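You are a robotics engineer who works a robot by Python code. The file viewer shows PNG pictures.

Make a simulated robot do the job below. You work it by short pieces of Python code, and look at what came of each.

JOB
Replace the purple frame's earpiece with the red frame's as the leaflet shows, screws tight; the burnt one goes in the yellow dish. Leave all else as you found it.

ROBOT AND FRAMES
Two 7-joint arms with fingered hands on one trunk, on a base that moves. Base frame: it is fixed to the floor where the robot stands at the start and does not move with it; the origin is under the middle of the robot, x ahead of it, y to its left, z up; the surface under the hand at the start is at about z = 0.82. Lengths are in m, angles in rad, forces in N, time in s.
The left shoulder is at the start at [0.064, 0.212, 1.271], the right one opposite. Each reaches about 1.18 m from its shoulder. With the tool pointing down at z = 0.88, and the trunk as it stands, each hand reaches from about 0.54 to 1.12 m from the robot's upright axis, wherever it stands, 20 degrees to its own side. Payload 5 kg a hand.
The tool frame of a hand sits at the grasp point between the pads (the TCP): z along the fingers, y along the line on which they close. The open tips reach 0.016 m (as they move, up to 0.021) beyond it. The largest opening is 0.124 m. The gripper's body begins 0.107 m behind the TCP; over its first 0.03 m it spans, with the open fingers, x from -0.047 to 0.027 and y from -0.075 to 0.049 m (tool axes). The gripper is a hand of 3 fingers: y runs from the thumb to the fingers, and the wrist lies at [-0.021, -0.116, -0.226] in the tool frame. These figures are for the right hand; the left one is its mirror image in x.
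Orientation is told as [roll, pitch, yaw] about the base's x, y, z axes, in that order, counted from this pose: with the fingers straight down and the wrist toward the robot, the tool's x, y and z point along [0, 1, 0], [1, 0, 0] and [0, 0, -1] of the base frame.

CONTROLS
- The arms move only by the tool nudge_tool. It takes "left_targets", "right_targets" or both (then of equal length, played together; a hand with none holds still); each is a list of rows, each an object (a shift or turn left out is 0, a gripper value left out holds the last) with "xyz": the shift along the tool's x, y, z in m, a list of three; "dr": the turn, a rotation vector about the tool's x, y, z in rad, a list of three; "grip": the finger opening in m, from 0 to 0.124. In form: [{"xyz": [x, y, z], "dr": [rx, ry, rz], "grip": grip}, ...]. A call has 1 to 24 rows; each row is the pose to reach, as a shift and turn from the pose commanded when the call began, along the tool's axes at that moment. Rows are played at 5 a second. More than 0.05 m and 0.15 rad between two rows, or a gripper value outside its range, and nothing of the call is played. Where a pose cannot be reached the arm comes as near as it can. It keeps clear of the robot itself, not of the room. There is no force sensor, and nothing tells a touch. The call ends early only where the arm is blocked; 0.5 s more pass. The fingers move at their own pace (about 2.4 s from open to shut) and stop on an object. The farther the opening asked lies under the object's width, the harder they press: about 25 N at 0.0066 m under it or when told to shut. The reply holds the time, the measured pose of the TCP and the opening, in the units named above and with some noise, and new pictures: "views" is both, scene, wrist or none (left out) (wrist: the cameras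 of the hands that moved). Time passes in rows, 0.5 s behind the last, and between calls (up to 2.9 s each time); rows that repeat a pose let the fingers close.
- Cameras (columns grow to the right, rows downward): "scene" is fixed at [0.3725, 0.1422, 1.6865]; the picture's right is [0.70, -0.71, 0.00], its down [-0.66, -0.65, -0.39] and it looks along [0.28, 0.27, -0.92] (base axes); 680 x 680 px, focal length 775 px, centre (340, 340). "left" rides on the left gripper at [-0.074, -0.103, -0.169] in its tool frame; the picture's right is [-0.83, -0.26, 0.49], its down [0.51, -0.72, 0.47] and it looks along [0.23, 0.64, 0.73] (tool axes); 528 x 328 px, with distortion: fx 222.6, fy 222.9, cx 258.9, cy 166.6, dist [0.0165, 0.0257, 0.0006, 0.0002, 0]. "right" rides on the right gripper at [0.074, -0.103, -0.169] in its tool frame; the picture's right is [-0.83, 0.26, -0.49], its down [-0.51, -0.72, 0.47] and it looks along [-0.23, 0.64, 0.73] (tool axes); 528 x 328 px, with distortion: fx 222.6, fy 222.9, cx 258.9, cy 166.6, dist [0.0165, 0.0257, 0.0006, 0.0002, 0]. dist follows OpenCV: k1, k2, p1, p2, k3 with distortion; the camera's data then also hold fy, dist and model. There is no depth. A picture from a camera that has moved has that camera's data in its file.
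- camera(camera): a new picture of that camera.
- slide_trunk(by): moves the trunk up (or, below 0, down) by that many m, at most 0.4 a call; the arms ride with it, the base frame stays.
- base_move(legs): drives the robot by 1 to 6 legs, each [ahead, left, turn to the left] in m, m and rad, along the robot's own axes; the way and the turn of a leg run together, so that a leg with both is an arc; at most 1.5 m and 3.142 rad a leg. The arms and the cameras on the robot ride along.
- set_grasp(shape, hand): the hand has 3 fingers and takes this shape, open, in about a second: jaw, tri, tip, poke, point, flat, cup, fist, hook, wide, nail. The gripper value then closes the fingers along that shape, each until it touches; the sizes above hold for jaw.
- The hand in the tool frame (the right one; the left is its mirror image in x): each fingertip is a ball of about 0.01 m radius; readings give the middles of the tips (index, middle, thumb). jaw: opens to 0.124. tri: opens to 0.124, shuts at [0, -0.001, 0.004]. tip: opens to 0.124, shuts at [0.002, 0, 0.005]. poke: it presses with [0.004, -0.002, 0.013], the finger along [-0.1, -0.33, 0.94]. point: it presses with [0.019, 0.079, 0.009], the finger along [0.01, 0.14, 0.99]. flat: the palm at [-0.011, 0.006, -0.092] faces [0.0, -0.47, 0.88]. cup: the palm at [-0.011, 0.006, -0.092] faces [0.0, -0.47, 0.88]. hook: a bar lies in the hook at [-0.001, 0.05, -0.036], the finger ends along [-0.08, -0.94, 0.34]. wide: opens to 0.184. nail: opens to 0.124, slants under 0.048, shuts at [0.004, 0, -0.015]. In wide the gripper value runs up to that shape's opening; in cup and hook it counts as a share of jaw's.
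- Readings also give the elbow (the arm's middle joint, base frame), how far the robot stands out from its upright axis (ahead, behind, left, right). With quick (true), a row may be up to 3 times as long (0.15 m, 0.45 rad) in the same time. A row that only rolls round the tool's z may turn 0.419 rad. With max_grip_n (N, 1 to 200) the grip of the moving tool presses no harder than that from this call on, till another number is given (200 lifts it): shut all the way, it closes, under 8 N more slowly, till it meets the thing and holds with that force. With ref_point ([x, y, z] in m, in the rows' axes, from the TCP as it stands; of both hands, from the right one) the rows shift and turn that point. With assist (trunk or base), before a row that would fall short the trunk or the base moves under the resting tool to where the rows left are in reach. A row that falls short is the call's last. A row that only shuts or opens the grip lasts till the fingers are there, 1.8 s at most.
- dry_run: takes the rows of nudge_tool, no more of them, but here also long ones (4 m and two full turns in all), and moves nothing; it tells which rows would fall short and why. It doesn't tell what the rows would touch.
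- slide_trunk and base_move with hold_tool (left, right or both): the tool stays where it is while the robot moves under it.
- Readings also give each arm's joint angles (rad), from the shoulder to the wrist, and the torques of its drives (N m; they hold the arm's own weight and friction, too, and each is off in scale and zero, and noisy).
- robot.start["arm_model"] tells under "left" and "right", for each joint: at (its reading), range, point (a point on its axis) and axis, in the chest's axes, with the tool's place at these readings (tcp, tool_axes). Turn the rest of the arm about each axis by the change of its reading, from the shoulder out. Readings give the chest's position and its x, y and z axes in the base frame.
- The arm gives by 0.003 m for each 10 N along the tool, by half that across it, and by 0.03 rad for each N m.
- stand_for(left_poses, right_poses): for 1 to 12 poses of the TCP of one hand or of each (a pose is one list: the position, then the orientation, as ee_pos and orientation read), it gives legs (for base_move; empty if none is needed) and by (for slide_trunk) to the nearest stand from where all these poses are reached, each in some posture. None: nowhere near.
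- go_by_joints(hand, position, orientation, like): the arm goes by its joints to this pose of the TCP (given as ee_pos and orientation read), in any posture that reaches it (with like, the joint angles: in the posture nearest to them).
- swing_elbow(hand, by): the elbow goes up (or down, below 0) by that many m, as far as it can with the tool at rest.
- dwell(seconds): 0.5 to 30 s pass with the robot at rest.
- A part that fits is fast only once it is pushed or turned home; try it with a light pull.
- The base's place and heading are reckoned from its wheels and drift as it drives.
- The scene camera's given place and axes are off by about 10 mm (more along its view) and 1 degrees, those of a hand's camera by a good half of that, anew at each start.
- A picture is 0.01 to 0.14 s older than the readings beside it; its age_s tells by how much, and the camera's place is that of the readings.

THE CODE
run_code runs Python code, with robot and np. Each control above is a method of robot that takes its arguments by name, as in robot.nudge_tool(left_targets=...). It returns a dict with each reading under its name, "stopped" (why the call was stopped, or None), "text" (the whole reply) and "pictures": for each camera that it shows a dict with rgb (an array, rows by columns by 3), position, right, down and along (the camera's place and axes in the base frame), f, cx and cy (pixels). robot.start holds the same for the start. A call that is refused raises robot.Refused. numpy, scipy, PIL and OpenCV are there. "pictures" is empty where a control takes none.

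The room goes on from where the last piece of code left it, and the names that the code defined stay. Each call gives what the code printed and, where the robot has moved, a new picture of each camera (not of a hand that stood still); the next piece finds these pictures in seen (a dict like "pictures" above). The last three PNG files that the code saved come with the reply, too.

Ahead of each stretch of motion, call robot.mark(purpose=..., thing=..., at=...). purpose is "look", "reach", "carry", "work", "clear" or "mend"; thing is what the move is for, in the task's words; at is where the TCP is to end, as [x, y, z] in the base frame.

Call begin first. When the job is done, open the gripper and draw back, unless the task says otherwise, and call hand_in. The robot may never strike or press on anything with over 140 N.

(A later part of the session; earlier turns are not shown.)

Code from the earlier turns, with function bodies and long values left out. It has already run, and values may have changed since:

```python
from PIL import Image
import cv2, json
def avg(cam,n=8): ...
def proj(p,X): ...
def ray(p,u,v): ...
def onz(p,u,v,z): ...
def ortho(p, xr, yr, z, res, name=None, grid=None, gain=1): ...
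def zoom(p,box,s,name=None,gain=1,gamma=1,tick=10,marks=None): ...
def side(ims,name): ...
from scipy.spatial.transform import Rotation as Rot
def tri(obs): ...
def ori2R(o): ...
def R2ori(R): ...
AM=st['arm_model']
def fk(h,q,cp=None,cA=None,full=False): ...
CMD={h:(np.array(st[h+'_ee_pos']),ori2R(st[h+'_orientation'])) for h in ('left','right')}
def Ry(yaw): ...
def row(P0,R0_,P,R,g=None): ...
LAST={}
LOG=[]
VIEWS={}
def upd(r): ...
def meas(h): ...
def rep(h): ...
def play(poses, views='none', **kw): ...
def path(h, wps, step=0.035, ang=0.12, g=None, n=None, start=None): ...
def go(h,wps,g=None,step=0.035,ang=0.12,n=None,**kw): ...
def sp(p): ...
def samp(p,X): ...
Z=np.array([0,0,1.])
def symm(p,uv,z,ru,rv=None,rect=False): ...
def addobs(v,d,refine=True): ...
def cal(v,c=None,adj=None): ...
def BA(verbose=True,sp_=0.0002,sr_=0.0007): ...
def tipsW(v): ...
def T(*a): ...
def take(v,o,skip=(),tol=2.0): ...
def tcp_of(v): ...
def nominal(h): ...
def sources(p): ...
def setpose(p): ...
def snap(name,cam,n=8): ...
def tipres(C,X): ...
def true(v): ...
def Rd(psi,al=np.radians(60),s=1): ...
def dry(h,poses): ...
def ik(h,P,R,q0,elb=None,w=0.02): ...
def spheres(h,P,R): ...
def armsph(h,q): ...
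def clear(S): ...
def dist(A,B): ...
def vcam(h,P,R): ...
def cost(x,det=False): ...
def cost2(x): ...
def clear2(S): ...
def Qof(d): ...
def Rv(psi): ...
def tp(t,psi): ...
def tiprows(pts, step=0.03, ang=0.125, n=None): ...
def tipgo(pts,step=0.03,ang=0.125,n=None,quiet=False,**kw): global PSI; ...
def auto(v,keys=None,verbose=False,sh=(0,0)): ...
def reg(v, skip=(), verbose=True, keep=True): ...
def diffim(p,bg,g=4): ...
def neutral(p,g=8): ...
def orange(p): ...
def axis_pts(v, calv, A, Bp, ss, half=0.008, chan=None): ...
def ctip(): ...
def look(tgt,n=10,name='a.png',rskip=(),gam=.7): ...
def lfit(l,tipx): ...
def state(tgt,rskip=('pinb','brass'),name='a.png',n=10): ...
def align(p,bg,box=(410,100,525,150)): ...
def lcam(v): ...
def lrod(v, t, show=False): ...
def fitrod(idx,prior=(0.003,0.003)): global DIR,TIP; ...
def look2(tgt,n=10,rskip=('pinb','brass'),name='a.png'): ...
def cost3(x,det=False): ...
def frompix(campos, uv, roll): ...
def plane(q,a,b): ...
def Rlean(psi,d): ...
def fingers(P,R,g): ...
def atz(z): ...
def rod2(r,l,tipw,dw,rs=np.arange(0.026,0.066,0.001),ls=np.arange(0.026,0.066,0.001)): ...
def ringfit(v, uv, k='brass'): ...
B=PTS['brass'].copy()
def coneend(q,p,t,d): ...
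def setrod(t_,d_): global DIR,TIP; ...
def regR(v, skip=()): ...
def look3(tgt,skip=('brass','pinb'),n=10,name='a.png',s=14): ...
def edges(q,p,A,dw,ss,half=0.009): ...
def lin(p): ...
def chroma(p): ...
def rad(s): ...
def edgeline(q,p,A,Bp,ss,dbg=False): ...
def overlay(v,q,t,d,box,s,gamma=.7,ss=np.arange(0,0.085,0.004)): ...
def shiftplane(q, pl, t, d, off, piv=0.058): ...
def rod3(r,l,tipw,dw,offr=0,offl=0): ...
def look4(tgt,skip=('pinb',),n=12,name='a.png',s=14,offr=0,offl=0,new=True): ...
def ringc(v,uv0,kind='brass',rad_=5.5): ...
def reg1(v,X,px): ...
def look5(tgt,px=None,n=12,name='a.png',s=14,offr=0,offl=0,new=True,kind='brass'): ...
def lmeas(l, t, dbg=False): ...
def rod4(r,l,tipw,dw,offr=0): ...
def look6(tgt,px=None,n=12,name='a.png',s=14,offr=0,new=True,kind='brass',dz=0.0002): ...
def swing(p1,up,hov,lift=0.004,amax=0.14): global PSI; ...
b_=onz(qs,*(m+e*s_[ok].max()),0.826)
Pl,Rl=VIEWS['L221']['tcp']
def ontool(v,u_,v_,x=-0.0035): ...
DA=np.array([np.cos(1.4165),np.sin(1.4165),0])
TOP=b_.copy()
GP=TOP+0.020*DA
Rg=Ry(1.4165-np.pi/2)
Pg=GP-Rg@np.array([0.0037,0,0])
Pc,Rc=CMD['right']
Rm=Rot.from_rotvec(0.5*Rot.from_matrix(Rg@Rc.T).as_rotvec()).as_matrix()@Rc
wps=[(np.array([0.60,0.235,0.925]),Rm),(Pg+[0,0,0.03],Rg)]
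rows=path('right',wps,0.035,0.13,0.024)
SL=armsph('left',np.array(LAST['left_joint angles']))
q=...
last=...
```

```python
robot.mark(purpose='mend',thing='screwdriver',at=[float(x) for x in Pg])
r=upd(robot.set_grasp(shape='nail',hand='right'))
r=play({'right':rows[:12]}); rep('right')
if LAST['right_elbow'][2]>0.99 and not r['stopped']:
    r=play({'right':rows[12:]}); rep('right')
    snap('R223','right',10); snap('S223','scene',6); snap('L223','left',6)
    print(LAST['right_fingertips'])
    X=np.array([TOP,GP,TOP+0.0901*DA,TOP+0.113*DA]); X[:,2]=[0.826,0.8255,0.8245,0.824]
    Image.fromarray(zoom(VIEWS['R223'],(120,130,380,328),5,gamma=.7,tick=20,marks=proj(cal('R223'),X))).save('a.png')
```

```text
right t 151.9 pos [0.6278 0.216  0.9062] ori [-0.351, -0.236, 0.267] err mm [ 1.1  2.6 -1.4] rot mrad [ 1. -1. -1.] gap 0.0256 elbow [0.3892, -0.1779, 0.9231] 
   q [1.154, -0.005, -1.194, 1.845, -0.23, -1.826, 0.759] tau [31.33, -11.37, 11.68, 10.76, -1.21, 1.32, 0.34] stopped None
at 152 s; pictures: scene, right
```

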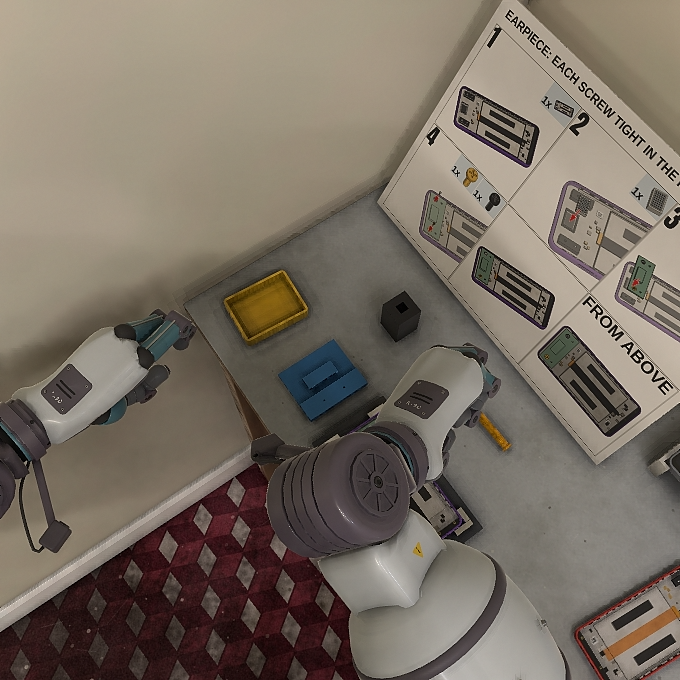

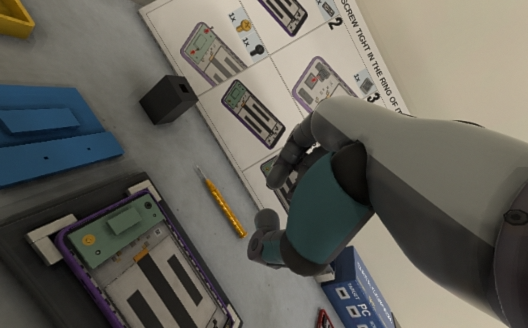

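```python
snap('R223','right',16); snap('S223','scene',6); reg('R223')
X=np.array([TOP,GP,TOP+0.0901*DA,TOP+0.113*DA]); X[:,2]=[0.826,0.8255,0.8245,0.824]
q3=cal('R223'); ub=proj(q3,B)
side([zoom(VIEWS['R223'],(180,155,270,250),7,gamma=.7,tick=10,marks=proj(q3,X)),zoom(VIEWS['R223'],(ub[0]-12,ub[1]-12,ub[0]+12,ub[1]+12),27,gamma=.8,tick=5)],'a.png')
print(LAST['right_fingertips'])
r=upd(robot.swing_elbow(hand='right',by=0.15)); rep('right')
```

```text
R223 ['brass', 'black', 'pinb', 'pink', 'hole1', 'hole2', 'sp1', 'sp2', 'sp3', 'sp5'] rms 0.07 [-0.5 -0.3  0.4  0.8  0.5 -0.7]
[[0.0044, 0.0228, -0.0143], [-0.0121, -0.0039, -0.0559], [0.0028, -0.0228, -0.0172]]
right t 153.4 pos [0.6279 0.2162 0.9067] ori [-0.356, -0.242, 0.267] err mm [ 1.2  2.8 -0.9] rot mrad [-2. -8. -2.] gap 0.0256 elbow [0.4948, -0.2128, 1.0657] 
   q [1.55, 0.075, -1.557, 1.845, 0.185, -1.834, 1.211] tau [35.36, -5.45, 16.42, 5.93, -1.28, 0.23, 0.44] stopped None
at 153 s; pictures: scene, a.png
```

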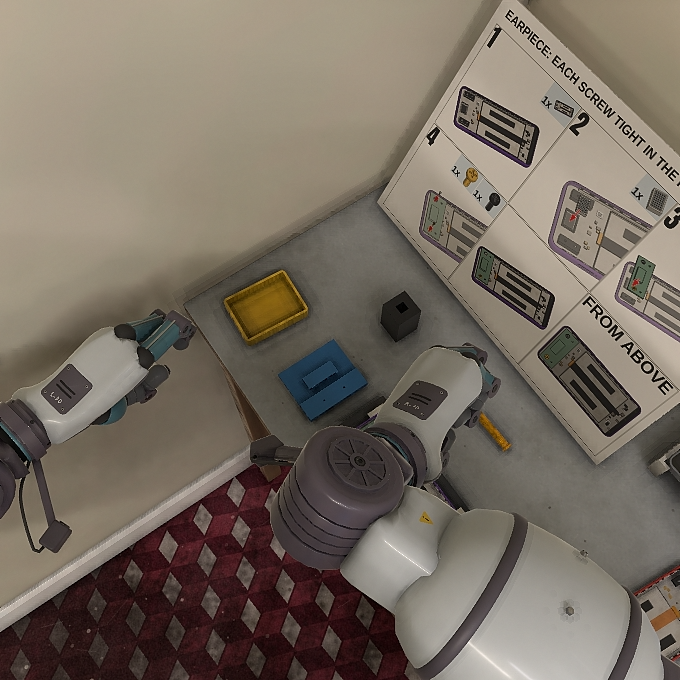

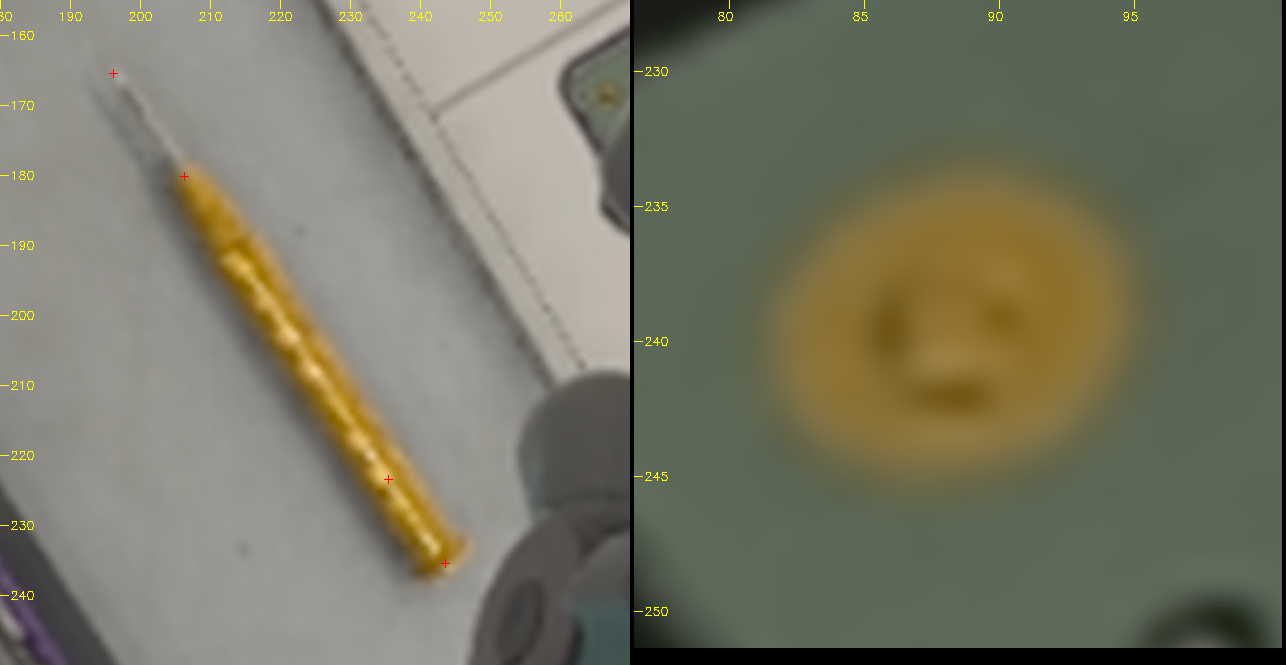

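```python
r=go('right',[(Pg+[-0.006,0.004,0.04],Rot.from_rotvec(0.1*Rot.from_matrix(CMD['right'][1]@Rg.T).as_rotvec()).as_matrix()@Rg),(Pg+[0,-0.001,0.012],Rg)],g=0.022,step=0.03,ang=0.12)
snap('R224','right',12); reg('R224'); P,R=true('R224'); tp_=np.array(VIEWS['R224']['tips'])
print(tp_); mid=P+R@((tp_[0]+tp_[2])/2); print('pinch mid - grip point: along, across, up',np.round(np.array([DA,np.cross(DA,Z),Z])@(mid-GP)*1e3,1))
Image.fromarray(zoom(VIEWS['R224'],(170,130,330,270),6,gamma=.7,tick=10,marks=proj(cal('R224'),np.vstack([X,P+tp_@R.T])))).save('a.png')
```

```text
right t 155.9 pos [0.6684 0.1814 0.8294] ori [-0.002, -0.004, -0.156] err mm [-0.   0.6  1.6] rot mrad [-3. -4. -2.] gap 0.0215 elbow [0.4507, -0.249, 0.9931] 
   q [1.353, 0.15, -1.325, 1.705, 0.29, -1.721, 1.454] tau [37.23, -5.87, 15.82, 9.04, -1.1, 0.56, 0.2] stopped None
R224 ['black', 'pink', 'sp1', 'sp2', 'sp3'] rms 0.08 [-0.3  0.4 -0.5  0.1  0.2  0.5]
[[ 0.0046  0.0204 -0.0136]
 [-0.0125 -0.0046 -0.0568]
 [ 0.0026 -0.0226 -0.0163]]
pinch mid - grip point: along, across, up [-0.4 -1.9 17.8]
at 156 s; pictures: scene, right, a.png
```

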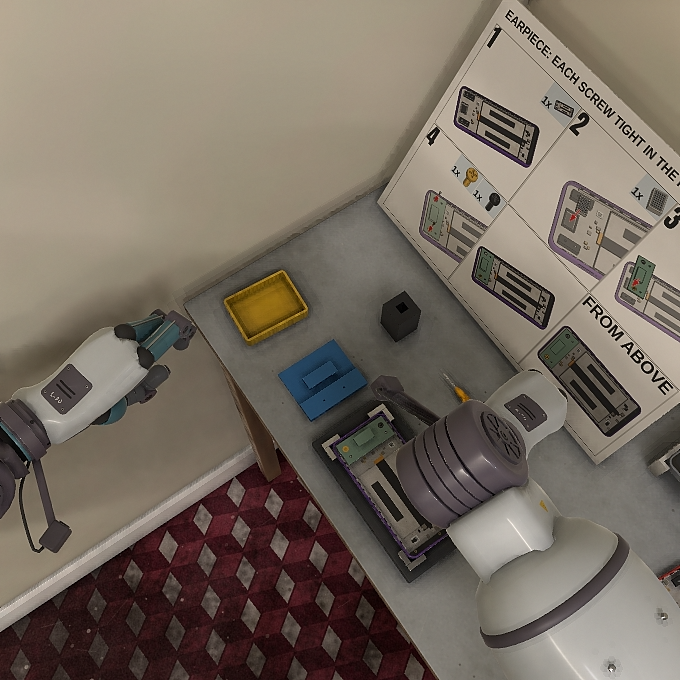

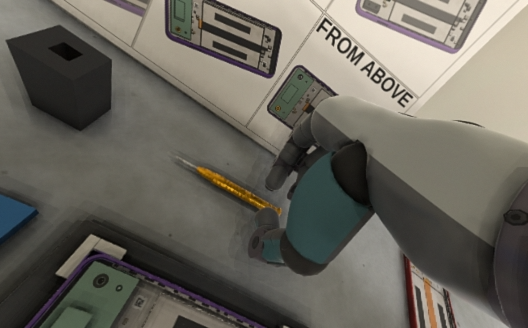

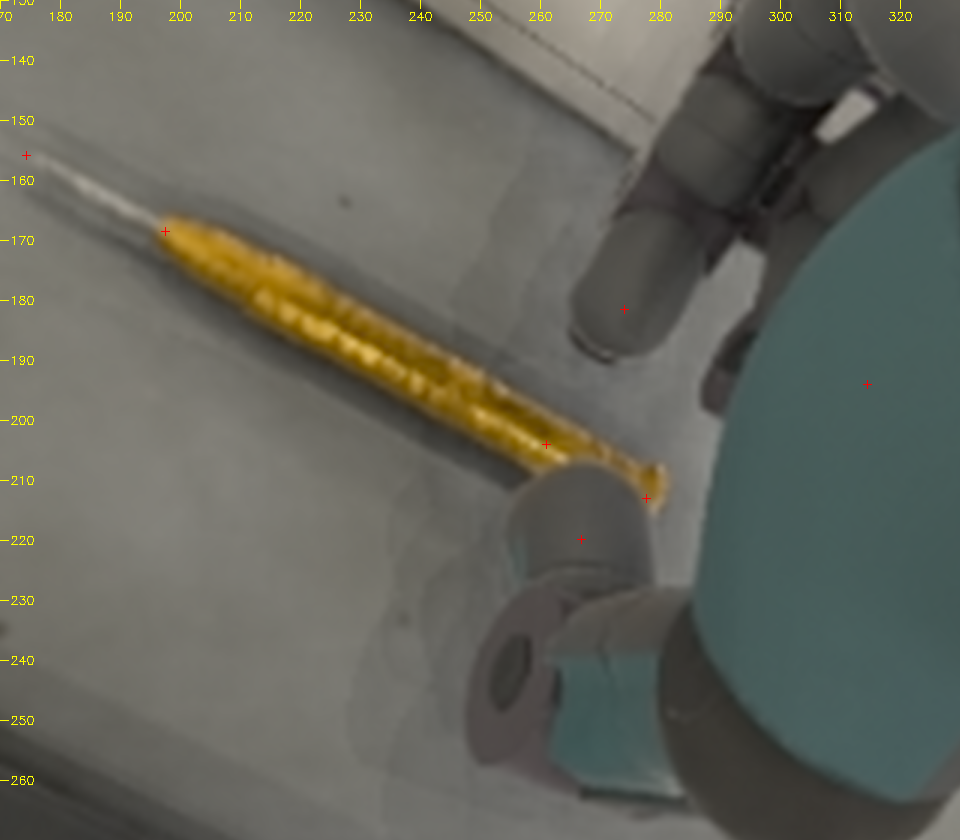

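```python
Pd=CMD['right'][0]+0.0015*np.cross(DA,Z); Pd[2]=0.8150
r=play({'right':[(Pd+[0,0,0.006],Rg,0.02),(Pd+[0,0,0.001],Rg,0.02),(Pd,Rg,0.02)]}); rep('right'); print(LAST['right_fingertips'])
r=play({'right':[(Pd,Rg,0.0)]},max_grip_n=20); rep('right'); print(LAST['right_fingertips'])
snap('R225','right',12); reg('R225'); P,R=true('R225'); tp_=np.array(VIEWS['R225']['tips']); print(P,tp_)
Image.fromarray(zoom(VIEWS['R225'],(170,130,330,270),6,gamma=.7,tick=10,marks=proj(cal('R225'),np.vstack([X,P+tp_@R.T])))).save('a.png')
```

```text
right t 156.7 pos [0.6698 0.1812 0.8148] ori [-0.003, -0.004, -0.156] err mm [-0.1  0.7 -0.2] rot mrad [-4. -3. -2.] gap 0.0208 elbow [0.4484, -0.2497, 0.9869] 
   q [1.34, 0.15, -1.33, 1.688, 0.278, -1.7, 1.452] tau [35.85, -7.35, 15.22, 8.21, -0.72, 0.57, 0.31] stopped None
[[0.0051, 0.0199, -0.0138], [-0.0125, -0.0046, -0.0568], [0.0035, -0.0207, -0.0164]]
right t 158.0 pos [0.6698 0.1816 0.8144] ori [-0.002, -0.004, -0.156] err mm [-0.1  1.1 -0.6] rot mrad [-3. -4. -2.] gap 0.0027 elbow [0.445, -0.2462, 0.9863] 
   q [1.34, 0.15, -1.33, 1.688, 0.278, -1.7, 1.454] tau [38.41, -5.91, 15.41, 8.16, -1.05, 0.56, 0.21] stopped None
[[0.0064, 0.0092, -0.0148], [-0.0131, -0.0057, -0.0607], [0.0029, -0.0137, -0.0186]]
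R225 ['black', 'pink', 'sp1', 'sp2'] rms 0.06 [-0.6 -0.3  0.4  0.2 -0.2  1.4]
[0.6691 0.1813 0.8153] [[ 0.0064  0.0092 -0.0148]
 [-0.0131 -0.0057 -0.0607]
 [ 0.0029 -0.0137 -0.0186]]
at 158 s; pictures: scene, right, a.png
```

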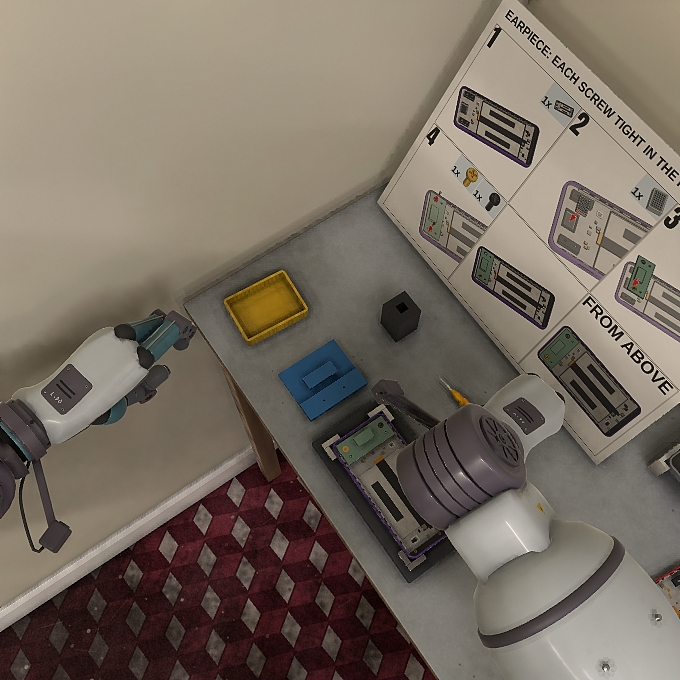

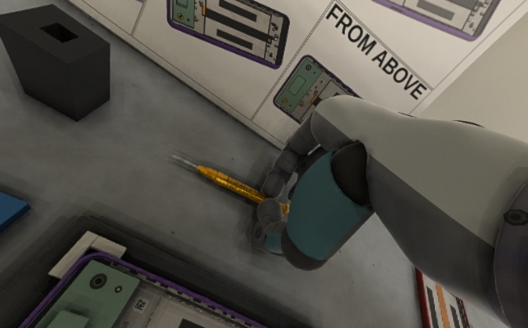

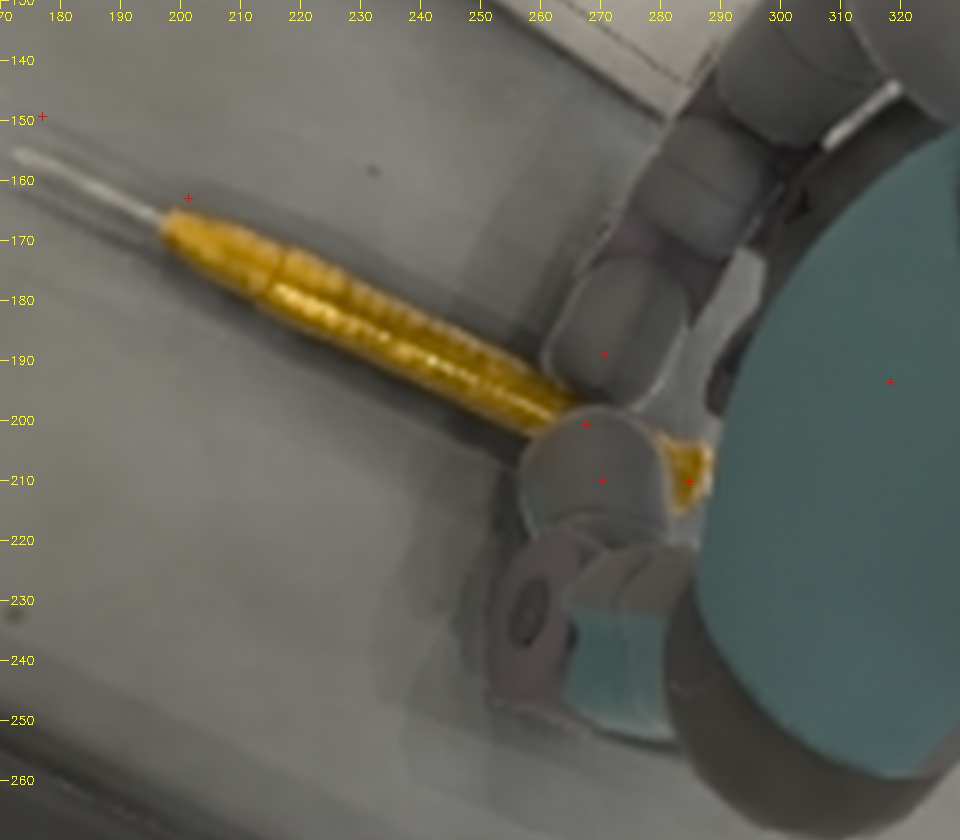

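```python
robot.mark(purpose='mend',thing='screwdriver',at=[float(x) for x in Pd+[0,0,0.024]])
r=play({'right':[(Pd+[0,0,z],Rg,None) for z in (0.004,0.01,0.017,0.024)]}); rep('right'); print(LAST['right_fingertips'])
snap('R226','right',12); snap('L226','left',12); snap('S226','scene',8); reg('R226')
side([zoom(VIEWS[v],(165,140,300,225),5.2,gamma=.7,tick=10) for v in ('R225','R226')],'a.png')
Image.fromarray(zoom(VIEWS['L226'],(380,0,528,120),8,gamma=.7,tick=10)).save('b.png')
```

```text
right t 159.3 pos [0.6698 0.181  0.8394] ori [-0.002, -0.004, -0.156] err mm [-0.1  0.5  0.4] rot mrad [-3. -4. -2.] gap 0.0 elbow [0.4553, -0.2466, 0.9974] 
   q [1.368, 0.15, -1.318, 1.714, 0.304, -1.735, 1.45] tau [38.13, -6.67, 16.61, 8.35, -1.04, 0.45, 0.37] stopped None
[[0.0117, 0.006, -0.015], [-0.0124, -0.0022, -0.0714], [0.0018, -0.0118, -0.0169]]
R226 ['black', 'pink', 'sp1', 'sp2', 'sp3'] rms 0.05 [-0.2 -0.4 -0.7 -0.1  0.1  1. ]
at 159 s; pictures: scene, right, a.png, b.png
```

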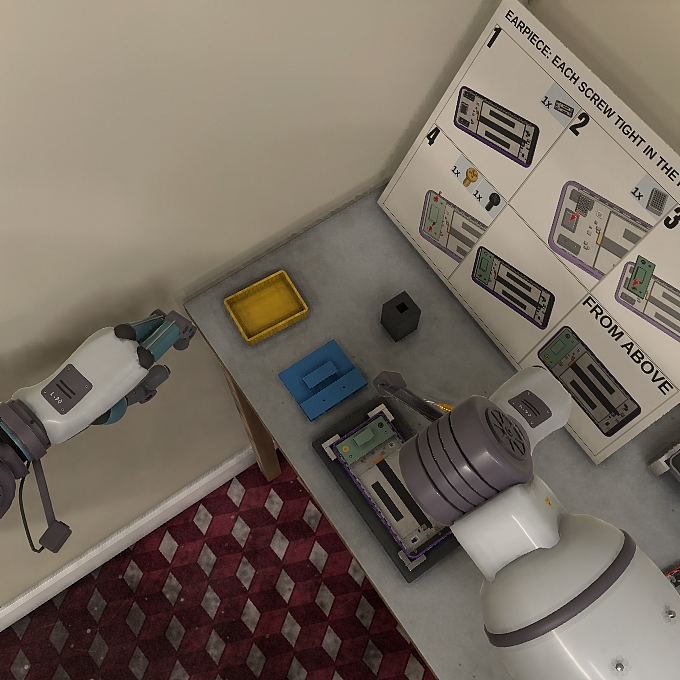

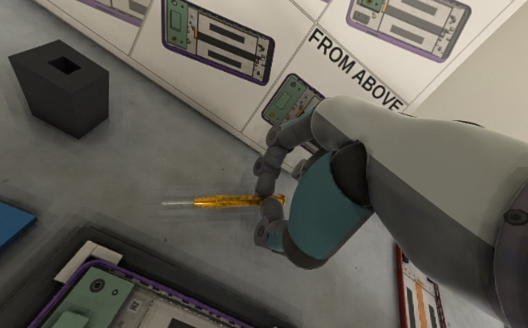

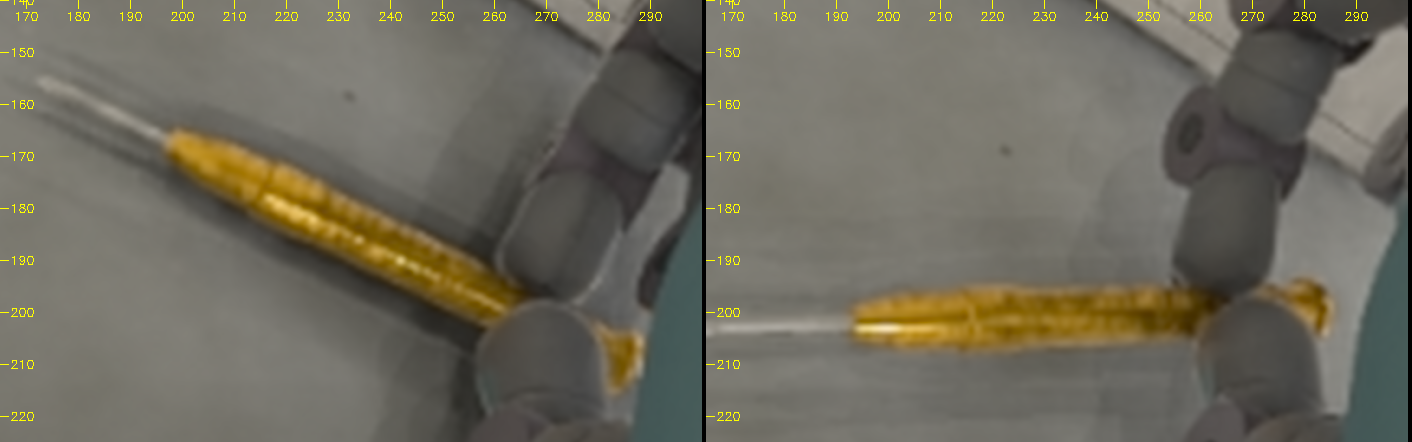

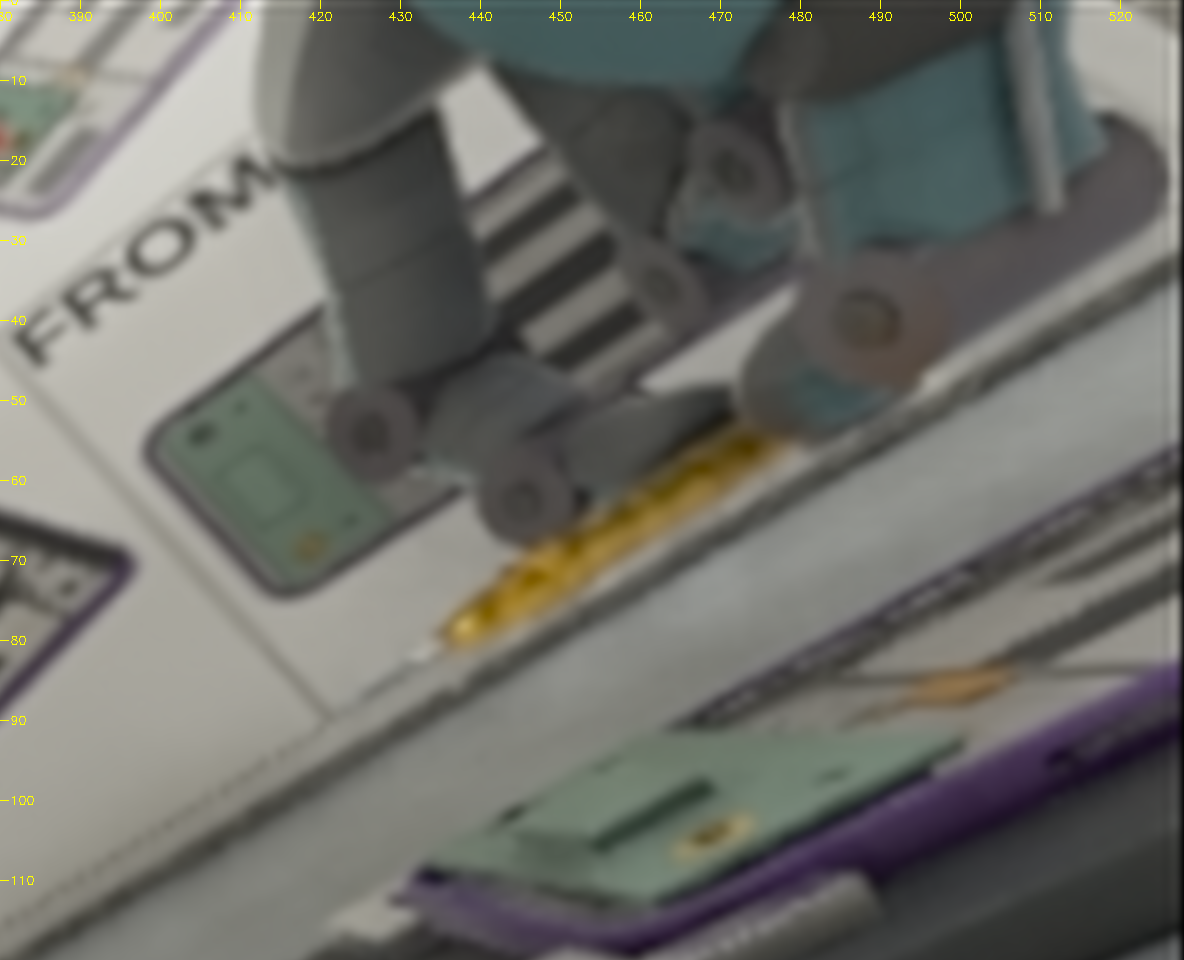

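```python
last=None
for e in LOG:
    k=(e['t'])
    if k!=last:
        last=k; print(e['t'],e['right_shape'],'gap %.1f'%(e['right_finger_gap']*1e3),np.round(np.array(e['right_fingertips'])*1e3,1).tolist(),'z %.4f'%e['right_ee_pos'][2],np.round(e['right_orientation'],2).tolist())
```

```text
0.0 jaw gap 123.9 [[9.2, 71.5, 4.1], [-15.8, 72.6, 5.2], [-0.1, -72.8, 2.3]] z 1.0115 [0.0, 0.0, -0.0]
0.9 tri gap 124.0 [[12.7, 72.3, 3.5], [-11.7, 72.5, 4.3], [-0.1, -72.8, 2.3]] z 1.0115 [0.0, 0.0, -0.0]
2.6 tri gap 59.2 [[12.2, 38.4, 5.1], [-13.4, 38.7, 3.8], [0.9, -38.2, 3.1]] z 0.9905 [-0.0, 0.0, 0.44]
4.7 tri gap 38.9 [[12.8, 30.2, 5.7], [-13.7, 29.5, 5.0], [0.3, -31.1, 3.7]] z 0.9725 [0.0, 0.0, 1.2]
6.0 tri gap 31.7 [[12.1, 25.7, 5.6], [-10.9, 24.7, 3.6], [-0.3, -26.2, 2.7]] z 0.9034 [0.0, 0.0, 1.2]
8.1 tri gap 0.0 [[10.6, 1.5, 2.9], [-13.2, 3.4, 3.4], [1.2, -8.2, 2.2]] z 0.9037 [0.0, 0.0, 1.2]
9.2 tri gap 56.8 [[11.6, 39.2, 4.8], [-12.5, 39.6, 4.7], [-0.4, -41.4, 4.4]] z 0.9047 [0.0, 0.0, 1.2]
10.1 tri gap 56.9 [[11.6, 39.2, 4.8], [-12.5, 39.6, 4.7], [-0.4, -41.4, 4.4]] z 0.9046 [0.0, 0.0, 1.2]
13.8 tri gap 56.9 [[11.6, 39.2, 4.8], [-12.5, 39.6, 4.7], [-0.4, -41.4, 4.4]] z 0.9192 [0.0, 0.0, 1.2]
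14.8 tip gap 113.5 [[0.8, 67.1, 3.8], [-13.0, -3.7, -55.2], [0.4, -71.4, 3.1]] z 0.9189 [0.0, 0.0, 1.2]
22.8 tip gap 22.8 [[2.3, 21.9, 5.2], [-13.1, -5.0, -57.5], [-0.5, -23.0, 2.9]] z 0.9116 [0.0, 0.0, 1.2]
30.8 tip gap 4.0 [[7.9, 8.3, 4.8], [-13.2, -5.0, -66.4], [-2.7, -11.9, 1.2]] z 0.9116 [0.0, 0.0, 1.2]
36.2 tip gap 1.9 [[5.3, -1.1, 1.9], [-12.7, -4.1, -59.5], [-2.0, -13.8, 2.5]] z 0.9128 [0.01, 0.01, 1.2]
40.3 tip gap 40.7 [[0.7, 30.3, 4.9], [-12.7, -4.3, -56.7], [-0.3, -31.2, 3.5]] z 0.9112 [0.0, 0.0, 1.2]
51.2 tip gap 40.7 [[0.7, 30.3, 4.9], [-12.7, -4.3, -56.7], [-0.3, -31.2, 3.5]] z 0.9125 [-1.04, 0.0, 1.4]
52.1 tri gap 111.6 [[11.7, 68.5, 4.6], [-13.5, 65.4, 4.6], [0.2, -71.0, 2.5]] z 0.9120 [-1.04, 0.0, 1.4]
57.5 tri gap 29.9 [[12.0, 24.5, 5.5], [-11.8, 24.6, 4.8], [0.3, -25.7, 4.1]] z 0.9055 [-1.04, 0.0, 1.4]
64.0 tri gap 1.9 [[12.6, 11.6, 4.4], [-12.1, 9.7, 4.6], [0.9, -11.9, 3.9]] z 0.9058 [-1.04, 0.0, 1.4]
68.1 tri gap 2.6 [[11.9, 12.2, 5.4], [-12.0, 9.3, 5.1], [-0.2, -11.7, 3.7]] z 0.9356 [-1.04, -0.0, 1.4]
75.7 tri gap 0.3 [[12.2, 6.7, 4.4], [-13.4, 2.2, 3.9], [1.5, -1.4, 0.8]] z 0.9719 [-1.04, 0.0, 1.4]
80.2 tri gap 0.3 [[12.9, 5.7, 3.2], [-12.8, 1.6, 3.0], [1.5, -1.4, 0.8]] z 0.9642 [0.02, 0.18, 1.31]
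85.0 tri gap 0.3 [[12.9, 5.7, 3.2], [-12.8, 1.6, 3.0], [1.5, -1.4, 0.8]] z 0.9335 [0.01, 0.18, -1.0]
86.1 tri gap 0.3 [[12.9, 5.7, 3.2], [-12.8, 1.6, 3.0], [1.5, -1.4, 0.8]] z 0.9267 [0.01, 0.18, -1.0]
86.8 tri gap 0.3 [[12.9, 5.7, 3.2], [-12.8, 1.6, 3.0], [1.5, -1.4, 0.8]] z 0.9270 [0.01, 0.18, -1.0]
87.9 tri gap 0.3 [[12.9, 5.7, 3.2], [-12.8, 1.6, 3.0], [1.5, -1.4, 0.8]] z 0.9245 [0.01, 0.18, -1.0]
88.5 tri gap 0.3 [[12.9, 5.7, 3.2], [-12.8, 1.6, 3.0], [1.5, -1.4, 0.8]] z 0.9246 [0.01, 0.18, -1.0]
92.0 tri gap 0.3 [[12.9, 5.7, 3.2], [-12.6, 0.7, 0.6], [1.5, -1.4, 0.8]] z 0.9247 [0.02, 0.18, 0.6]
92.9 tri gap 0.3 [[12.9, 5.7, 3.2], [-12.6, 0.7, 0.6], [1.5, -1.4, 0.8]] z 0.9284 [0.01, 0.18, 0.6]
96.3 tri gap 0.3 [[12.9, 5.7, 3.2], [-12.6, 0.7, 0.6], [1.5, -1.4, 0.8]] z 0.9285 [0.02, 0.18, -1.0]
97.4 tri gap 0.3 [[12.9, 5.7, 3.2], [-12.6, 0.7, 0.6], [1.5, -1.4, 0.8]] z 0.9275 [0.04, 0.2, -0.99]
97.9 tri gap 0.3 [[12.9, 5.7, 3.2], [-12.6, 0.7, 0.6], [1.5, -1.4, 0.8]] z 0.9262 [0.04, 0.2, -0.99]
98.9 tri gap 0.3 [[12.9, 5.7, 3.2], [-12.6, 0.7, 0.6], [1.5, -1.4, 0.8]] z 0.9242 [0.04, 0.2, -0.99]
99.9 tri gap 0.3 [[12.9, 5.7, 3.2], [-12.6, 0.7, 0.6], [1.5, -1.4, 0.8]] z 0.9243 [0.05, 0.2, -0.99]
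102.8 tri gap 0.3 [[12.9, 5.7, 3.2], [-12.6, 0.7, 0.6], [1.5, -1.4, 0.8]] z 0.9233 [0.05, 0.2, -0.2]
107.8 tri gap 0.3 [[12.9, 5.7, 3.2], [-12.6, 0.7, 0.6], [0.9, -1.0, 1.1]] z 0.9221 [0.05, 0.2, 1.71]
108.7 tri gap 0.3 [[12.9, 5.7, 3.2], [-12.6, 0.7, 0.6], [0.9, -1.0, 1.1]] z 0.9299 [0.05, 0.2, 1.7]
111.0 tri gap 0.3 [[12.9, 5.7, 3.2], [-12.6, 0.7, 0.6], [0.9, -1.0, 1.1]] z 0.9638 [0.06, 0.2, 1.2]
113.3 tri gap 0.3 [[12.9, 5.7, 3.2], [-12.6, 0.7, 0.6], [0.9, -1.2, 0.1]] z 0.9076 [0.06, 0.2, 1.21]
115.2 tri gap 52.5 [[12.0, 34.8, 5.4], [-13.3, 35.0, 5.1], [0.0, -35.7, 3.6]] z 0.9065 [0.06, 0.2, 1.2]
118.4 tri gap 50.3 [[12.0, 34.8, 5.4], [-13.3, 35.0, 5.1], [0.0, -35.7, 3.6]] z 0.9258 [-1.12, 0.19, 1.43]
120.0 tri gap 22.9 [[11.9, 19.0, 4.3], [-11.7, 19.6, 4.2], [-0.1, -19.0, 3.3]] z 0.9239 [-1.11, 0.25, 1.44]
121.7 tri gap 3.9 [[11.5, 9.9, 5.0], [-13.1, 9.1, 3.6], [0.4, -14.3, 3.0]] z 0.9234 [-1.11, 0.25, 1.44]
122.9 tri gap 3.9 [[11.5, 9.9, 5.0], [-13.1, 9.1, 3.6], [0.4, -14.3, 3.0]] z 0.9449 [-1.11, 0.25, 1.44]
124.2 tri gap 3.9 [[11.5, 9.9, 5.0], [-13.1, 9.1, 3.6], [0.4, -14.3, 3.0]] z 0.9436 [-1.11, 0.25, 1.44]
130.2 tri gap 1.7 [[11.5, 9.9, 5.0], [-12.2, 9.4, 5.1], [0.3, -12.6, 3.5]] z 0.9435 [-1.11, 0.25, 1.44]
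133.8 tri gap 2.0 [[13.9, 9.1, 5.1], [-13.0, 9.2, 5.2], [0.3, -12.6, 3.5]] z 0.9358 [-1.3, -0.04, 1.49]
135.7 tri gap 2.0 [[13.9, 9.1, 5.1], [-13.0, 9.2, 5.2], [0.3, -12.6, 3.5]] z 0.9319 [-1.25, -0.04, 1.33]
136.4 tri gap 1.5 [[13.9, 9.1, 5.1], [-12.5, 9.1, 4.4], [0.3, -12.6, 3.5]] z 0.9312 [-1.28, -0.05, 1.34]
136.9 tri gap 1.5 [[13.9, 9.1, 5.1], [-12.5, 9.1, 4.4], [0.3, -12.6, 3.5]] z 0.9307 [-1.28, -0.05, 1.34]
137.6 tri gap 1.7 [[12.1, 8.9, 4.4], [-12.5, 9.1, 4.4], [-1.3, -12.7, 2.3]] z 0.9269 [-1.28, -0.05, 1.34]
140.3 tri gap 1.6 [[13.2, 9.1, 5.6], [-12.5, 9.1, 4.4], [0.5, -12.8, 2.6]] z 0.9281 [-1.29, -0.07, 2.3]
143.0 tri gap 1.5 [[13.2, 9.1, 5.6], [-12.5, 9.1, 4.4], [0.5, -12.8, 2.6]] z 0.9264 [-1.28, -0.06, -3.03]
147.9 tri gap 0.0 [[11.6, 6.0, 3.5], [-13.2, 1.4, 1.6], [0.7, -5.3, 0.7]] z 0.9299 [-1.28, -0.07, 1.35]
148.8 nail gap 113.3 [[3.0, 66.2, 5.0], [-13.1, -4.7, -56.5], [0.1, -64.7, 3.8]] z 0.9300 [-1.28, -0.07, 1.35]
151.9 nail gap 25.6 [[4.4, 22.8, -14.3], [-12.1, -3.9, -55.9], [2.8, -22.8, -17.2]] z 0.9062 [-0.35, -0.24, 0.27]
153.4 nail gap 25.6 [[4.4, 22.8, -14.3], [-12.1, -3.9, -55.9], [2.8, -22.8, -17.2]] z 0.9067 [-0.36, -0.24, 0.27]
155.9 nail gap 21.5 [[4.6, 20.4, -13.6], [-12.5, -4.6, -56.8], [2.6, -22.6, -16.3]] z 0.8294 [-0.0, -0.0, -0.16]
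156.7 nail gap 20.8 [[5.1, 19.9, -13.8], [-12.5, -4.6, -56.8], [3.5, -20.7, -16.4]] z 0.8148 [-0.0, -0.0, -0.16]
158.0 nail gap 2.7 [[6.4, 9.2, -14.8], [-13.1, -5.7, -60.7], [2.9, -13.7, -18.6]] z 0.8144 [-0.0, -0.0, -0.16]
159.3 nail gap 0.0 [[11.7, 6.0, -15.0], [-12.4, -2.2, -71.4], [1.8, -11.8, -16.9]] z 0.8394 [-0.0, -0.0, -0.16]
at 159 s; pictures: none, as the robot has not moved
```

```python
def crop(v,c,h=9,s=16,gamma=.7,q=None):
    return zoom(VIEWS[v],(c[0]-h,c[1]-h*0.8,c[0]+h,c[1]+h*0.8),s,gamma=gamma,tick=0)
ims=[]
for v in ('L7','L8','L9','L106','L114','L115','L118','L124','L216','L222','L226'):
    q=lcam(v)[0]; c=proj(q,B); im=crop(v,c,9,13).astype(float); im=np.clip((im/np.median(im,axis=(0,1))-1)*260+150,0,255).astype(np.uint8); im=np.ascontiguousarray(im[:186,:232]); cv2.putText(im,v,(3,12),0,.45,(255,0,0),1); cv2.drawMarker(im,(117,94),(255,0,0),cv2.MARKER_CROSS,7,1); ims.append(im)
ims.append(ims[-1]*0)
Image.fromarray(np.vstack([np.hstack(ims[:6]),np.hstack(ims[6:12])])).save('a.png')
# rectified views on the plane of the head's top
def rect(v,X,z,h=0.005,n=300):
    q=cal(v); g=np.linspace(-h,h,n); GX,GY=np.meshgrid(g,g); W=np.stack([X[0]-GY,X[1]-GX,np.full_like(GX,z)],-1); uv=proj(q,W).astype(np.float32)
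    im=cv2.remap(VIEWS[v]['fl'],uv[...,0],uv[...,1],cv2.INTER_LANCZOS4); m=np.median(im[100:200,100:200],axis=(0,1)); im=np.clip((im-m)*3.2+m*1.1,0,255).astype(np.uint8); im=np.ascontiguousarray(im)
    cv2.circle(im,(n//2,n//2),int(0.00155/h*n/2),(255,0,0),1); cv2.putText(im,v,(3,12),0,.45,(255,255,255),1); return im
Image.fromarray(np.vstack([np.hstack([rect(v,B,B[2]+0.001) for v in vs]) for vs in (('R11','R124','R223','R3'),('R4','R7','R116','R117'))])).save('b.png')
```

```text
at 159 s; pictures: a.png, b.png
```

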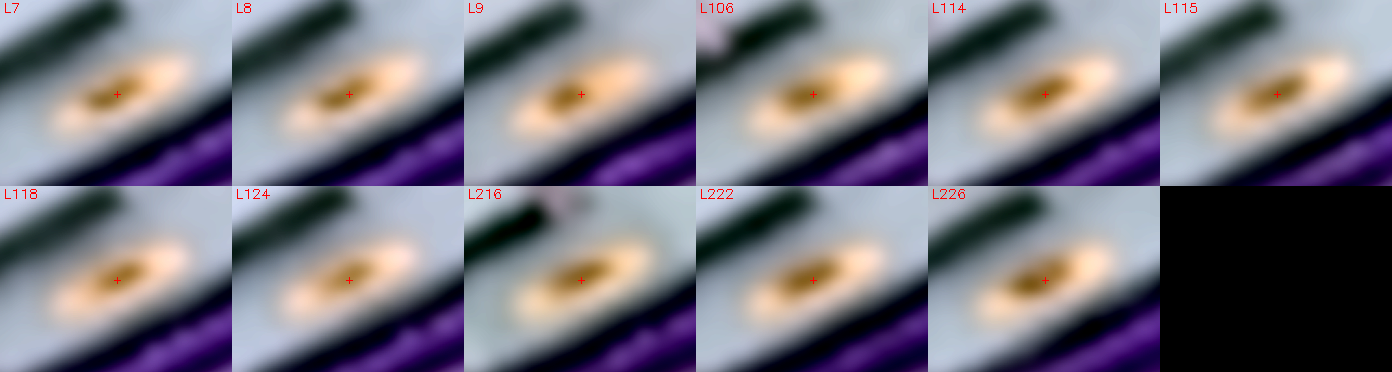

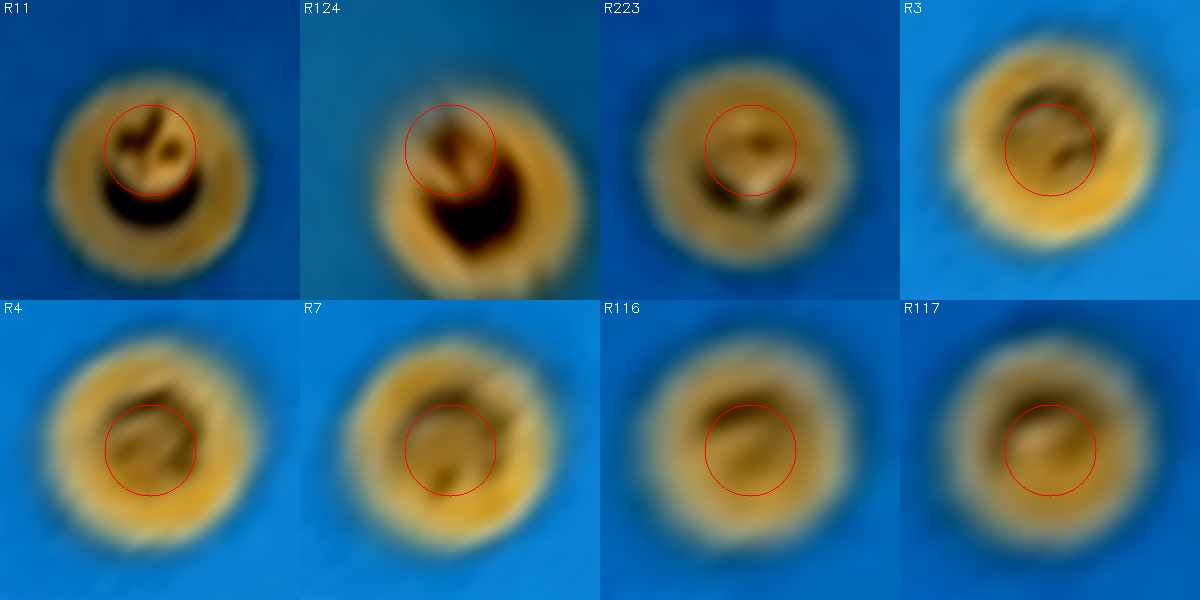

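```python
robot.mark(purpose='mend',thing='screwdriver',at=[float(x) for x in Pd+[0,0,0.004]])
r=play({'right':[(Pd+[0,0,z],Rg,None) for z in (0.017,0.010,0.005)]}); rep('right'); print(LAST['right_fingertips'])
snap('R227','right',6)
r=play({'right':[(Pd+[0,0,0.004],Rg,0.0)]},max_grip_n=8); rep('right'); print(LAST['right_fingertips'])
snap('R228','right',12); snap('L228','left',12); snap('S228','scene',8); reg('R228')
Image.fromarray(np.vstack([zoom(VIEWS[v],(150,170,300,230),6,gamma=.7,tick=10) for v in ('R226','R227','R228')])).save('a.png')
```

```text
right t 160.4 pos [0.6683 0.1816 0.8193] ori [-0.003, -0.004, -0.156] err mm [-1.6  1.1 -0.7] rot mrad [-4. -3. -2.] gap 0.0 elbow [0.4479, -0.2469, 0.9897] 
   q [1.347, 0.148, -1.328, 1.691, 0.283, -1.707, 1.452] tau [37.62, -6.04, 15.77, 6.98, -1.21, 0.77, 0.45] stopped None
[[0.0094, 0.0081, -0.0137], [-0.0124, -0.0022, -0.0714], [0.0033, -0.0111, -0.0169]]
right t 161.0 pos [0.6708 0.1817 0.8195] ori [-0.002, -0.004, -0.156] err mm [0.9 1.2 0.5] rot mrad [-3. -4. -2.] gap 0.0 elbow [0.4489, -0.2512, 0.9882] 
   q [1.347, 0.15, -1.328, 1.691, 0.283, -1.705, 1.452] tau [37.52, -5.48, 16.52, 7.8, -1.03, 0.57, 0.41] stopped None
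[[0.0063, 0.0083, -0.0139], [-0.0133, -0.0031, -0.072], [0.0041, -0.0133, -0.0164]]
R228 ['black', 'pink', 'sp1', 'sp2'] rms 0.05 [-0.2 -0.5  0.3  0.1 -0.2  0.3]
at 161 s; pictures: scene, right, a.png
```

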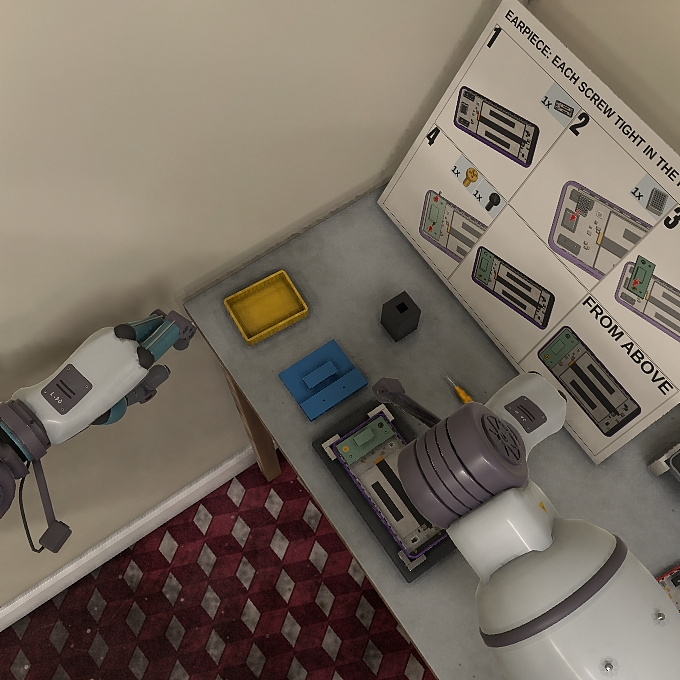

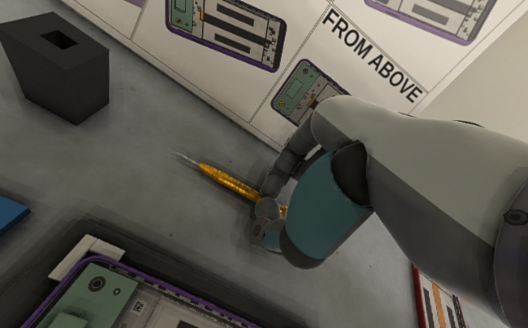

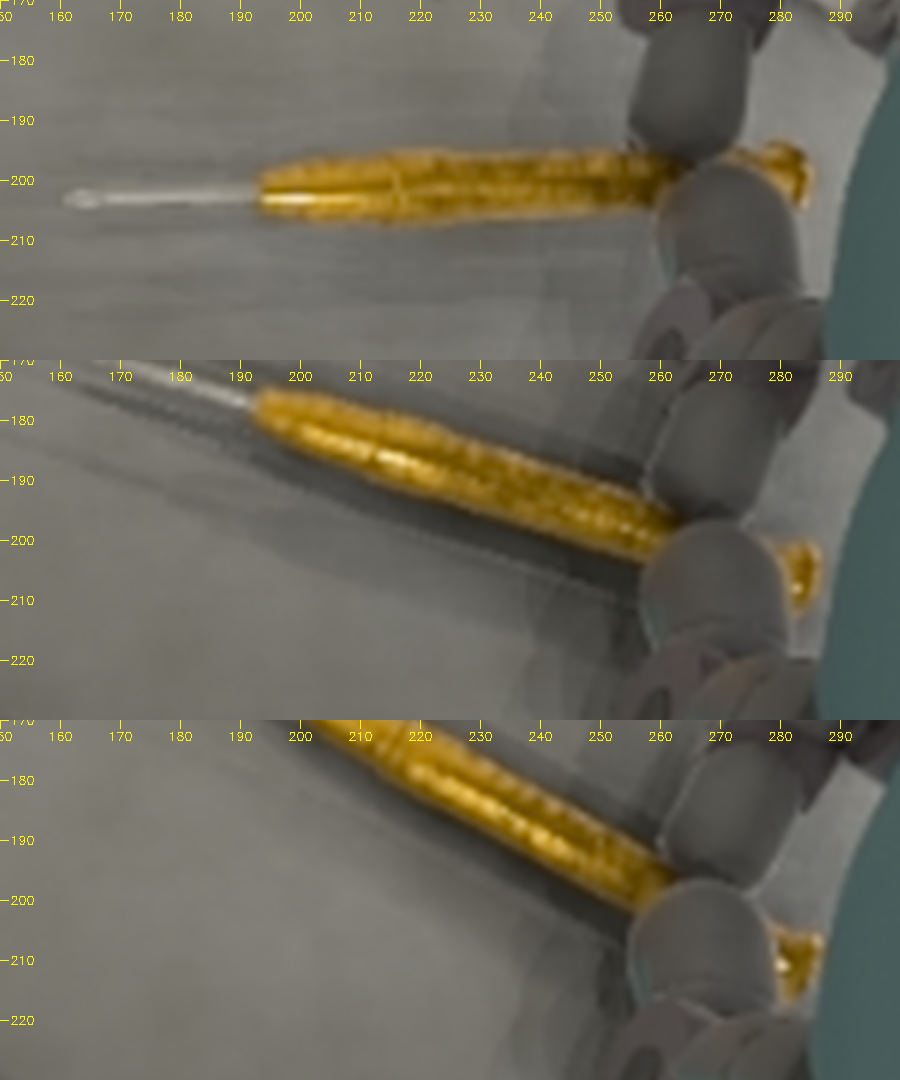

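```python
def oline(v,box,thr=(0.35,0.65)):
    x0,y0,x1,y1=box; o=orange(VIEWS[v]); vv,uu=np.mgrid[y0:y1,x0:x1]; w=np.clip(o[y0:y1,x0:x1],*thr)-thr[0]
    c=np.polyfit(np.arange(x0,x1),(w*vv).sum(0)/w.sum(0),1); return c
c=oline('R228',(206,158,254,204)); q=cal('R228'); P,R=true('R228')
def toolpt(v,u_,v_,z):
    q=cal(v); P,R=true(v); dr=R.T@ray(q,u_,v_); o=R.T@(q['position']-P); return o+dr*(z-o[2])/dr[2]
for z in (-0.009,-0.007,-0.005): print(z,[np.round(toolpt('R228',u_,np.polyval(c,u_),z)*1e3,1) for u_ in (175,199,250,286)])
print(P)
side([zoom(VIEWS['R228'],(165,140,300,225),6,gamma=.7,tick=10),zoom(VIEWS['S228'],(435,365,485,415),10,gamma=.7,tick=10)],'a.png')
Image.fromarray(zoom(VIEWS['L228'],(400,20,528,120),9,gamma=.7,tick=10)).save('b.png')
```

```text
-0.009 [array([97.2, -3.8, -9. ]), array([75. , -3.5, -9. ]), array([22.7, -2.6, -9. ]), array([-18.8,  -1.9,  -9. ])]
-0.007 [array([97.4, -2.5, -7. ]), array([74.9, -2.2, -7. ]), array([22. , -1.3, -7. ]), array([-19.9,  -0.6,  -7. ])]
-0.005 [array([97.6, -1.2, -5. ]), array([74.9, -0.9, -5. ]), array([21.4,  0. , -5. ]), array([-21.1,   0.8,  -5. ])]
[0.6699 0.181  0.8193]
at 161 s; pictures: a.png, b.png
```

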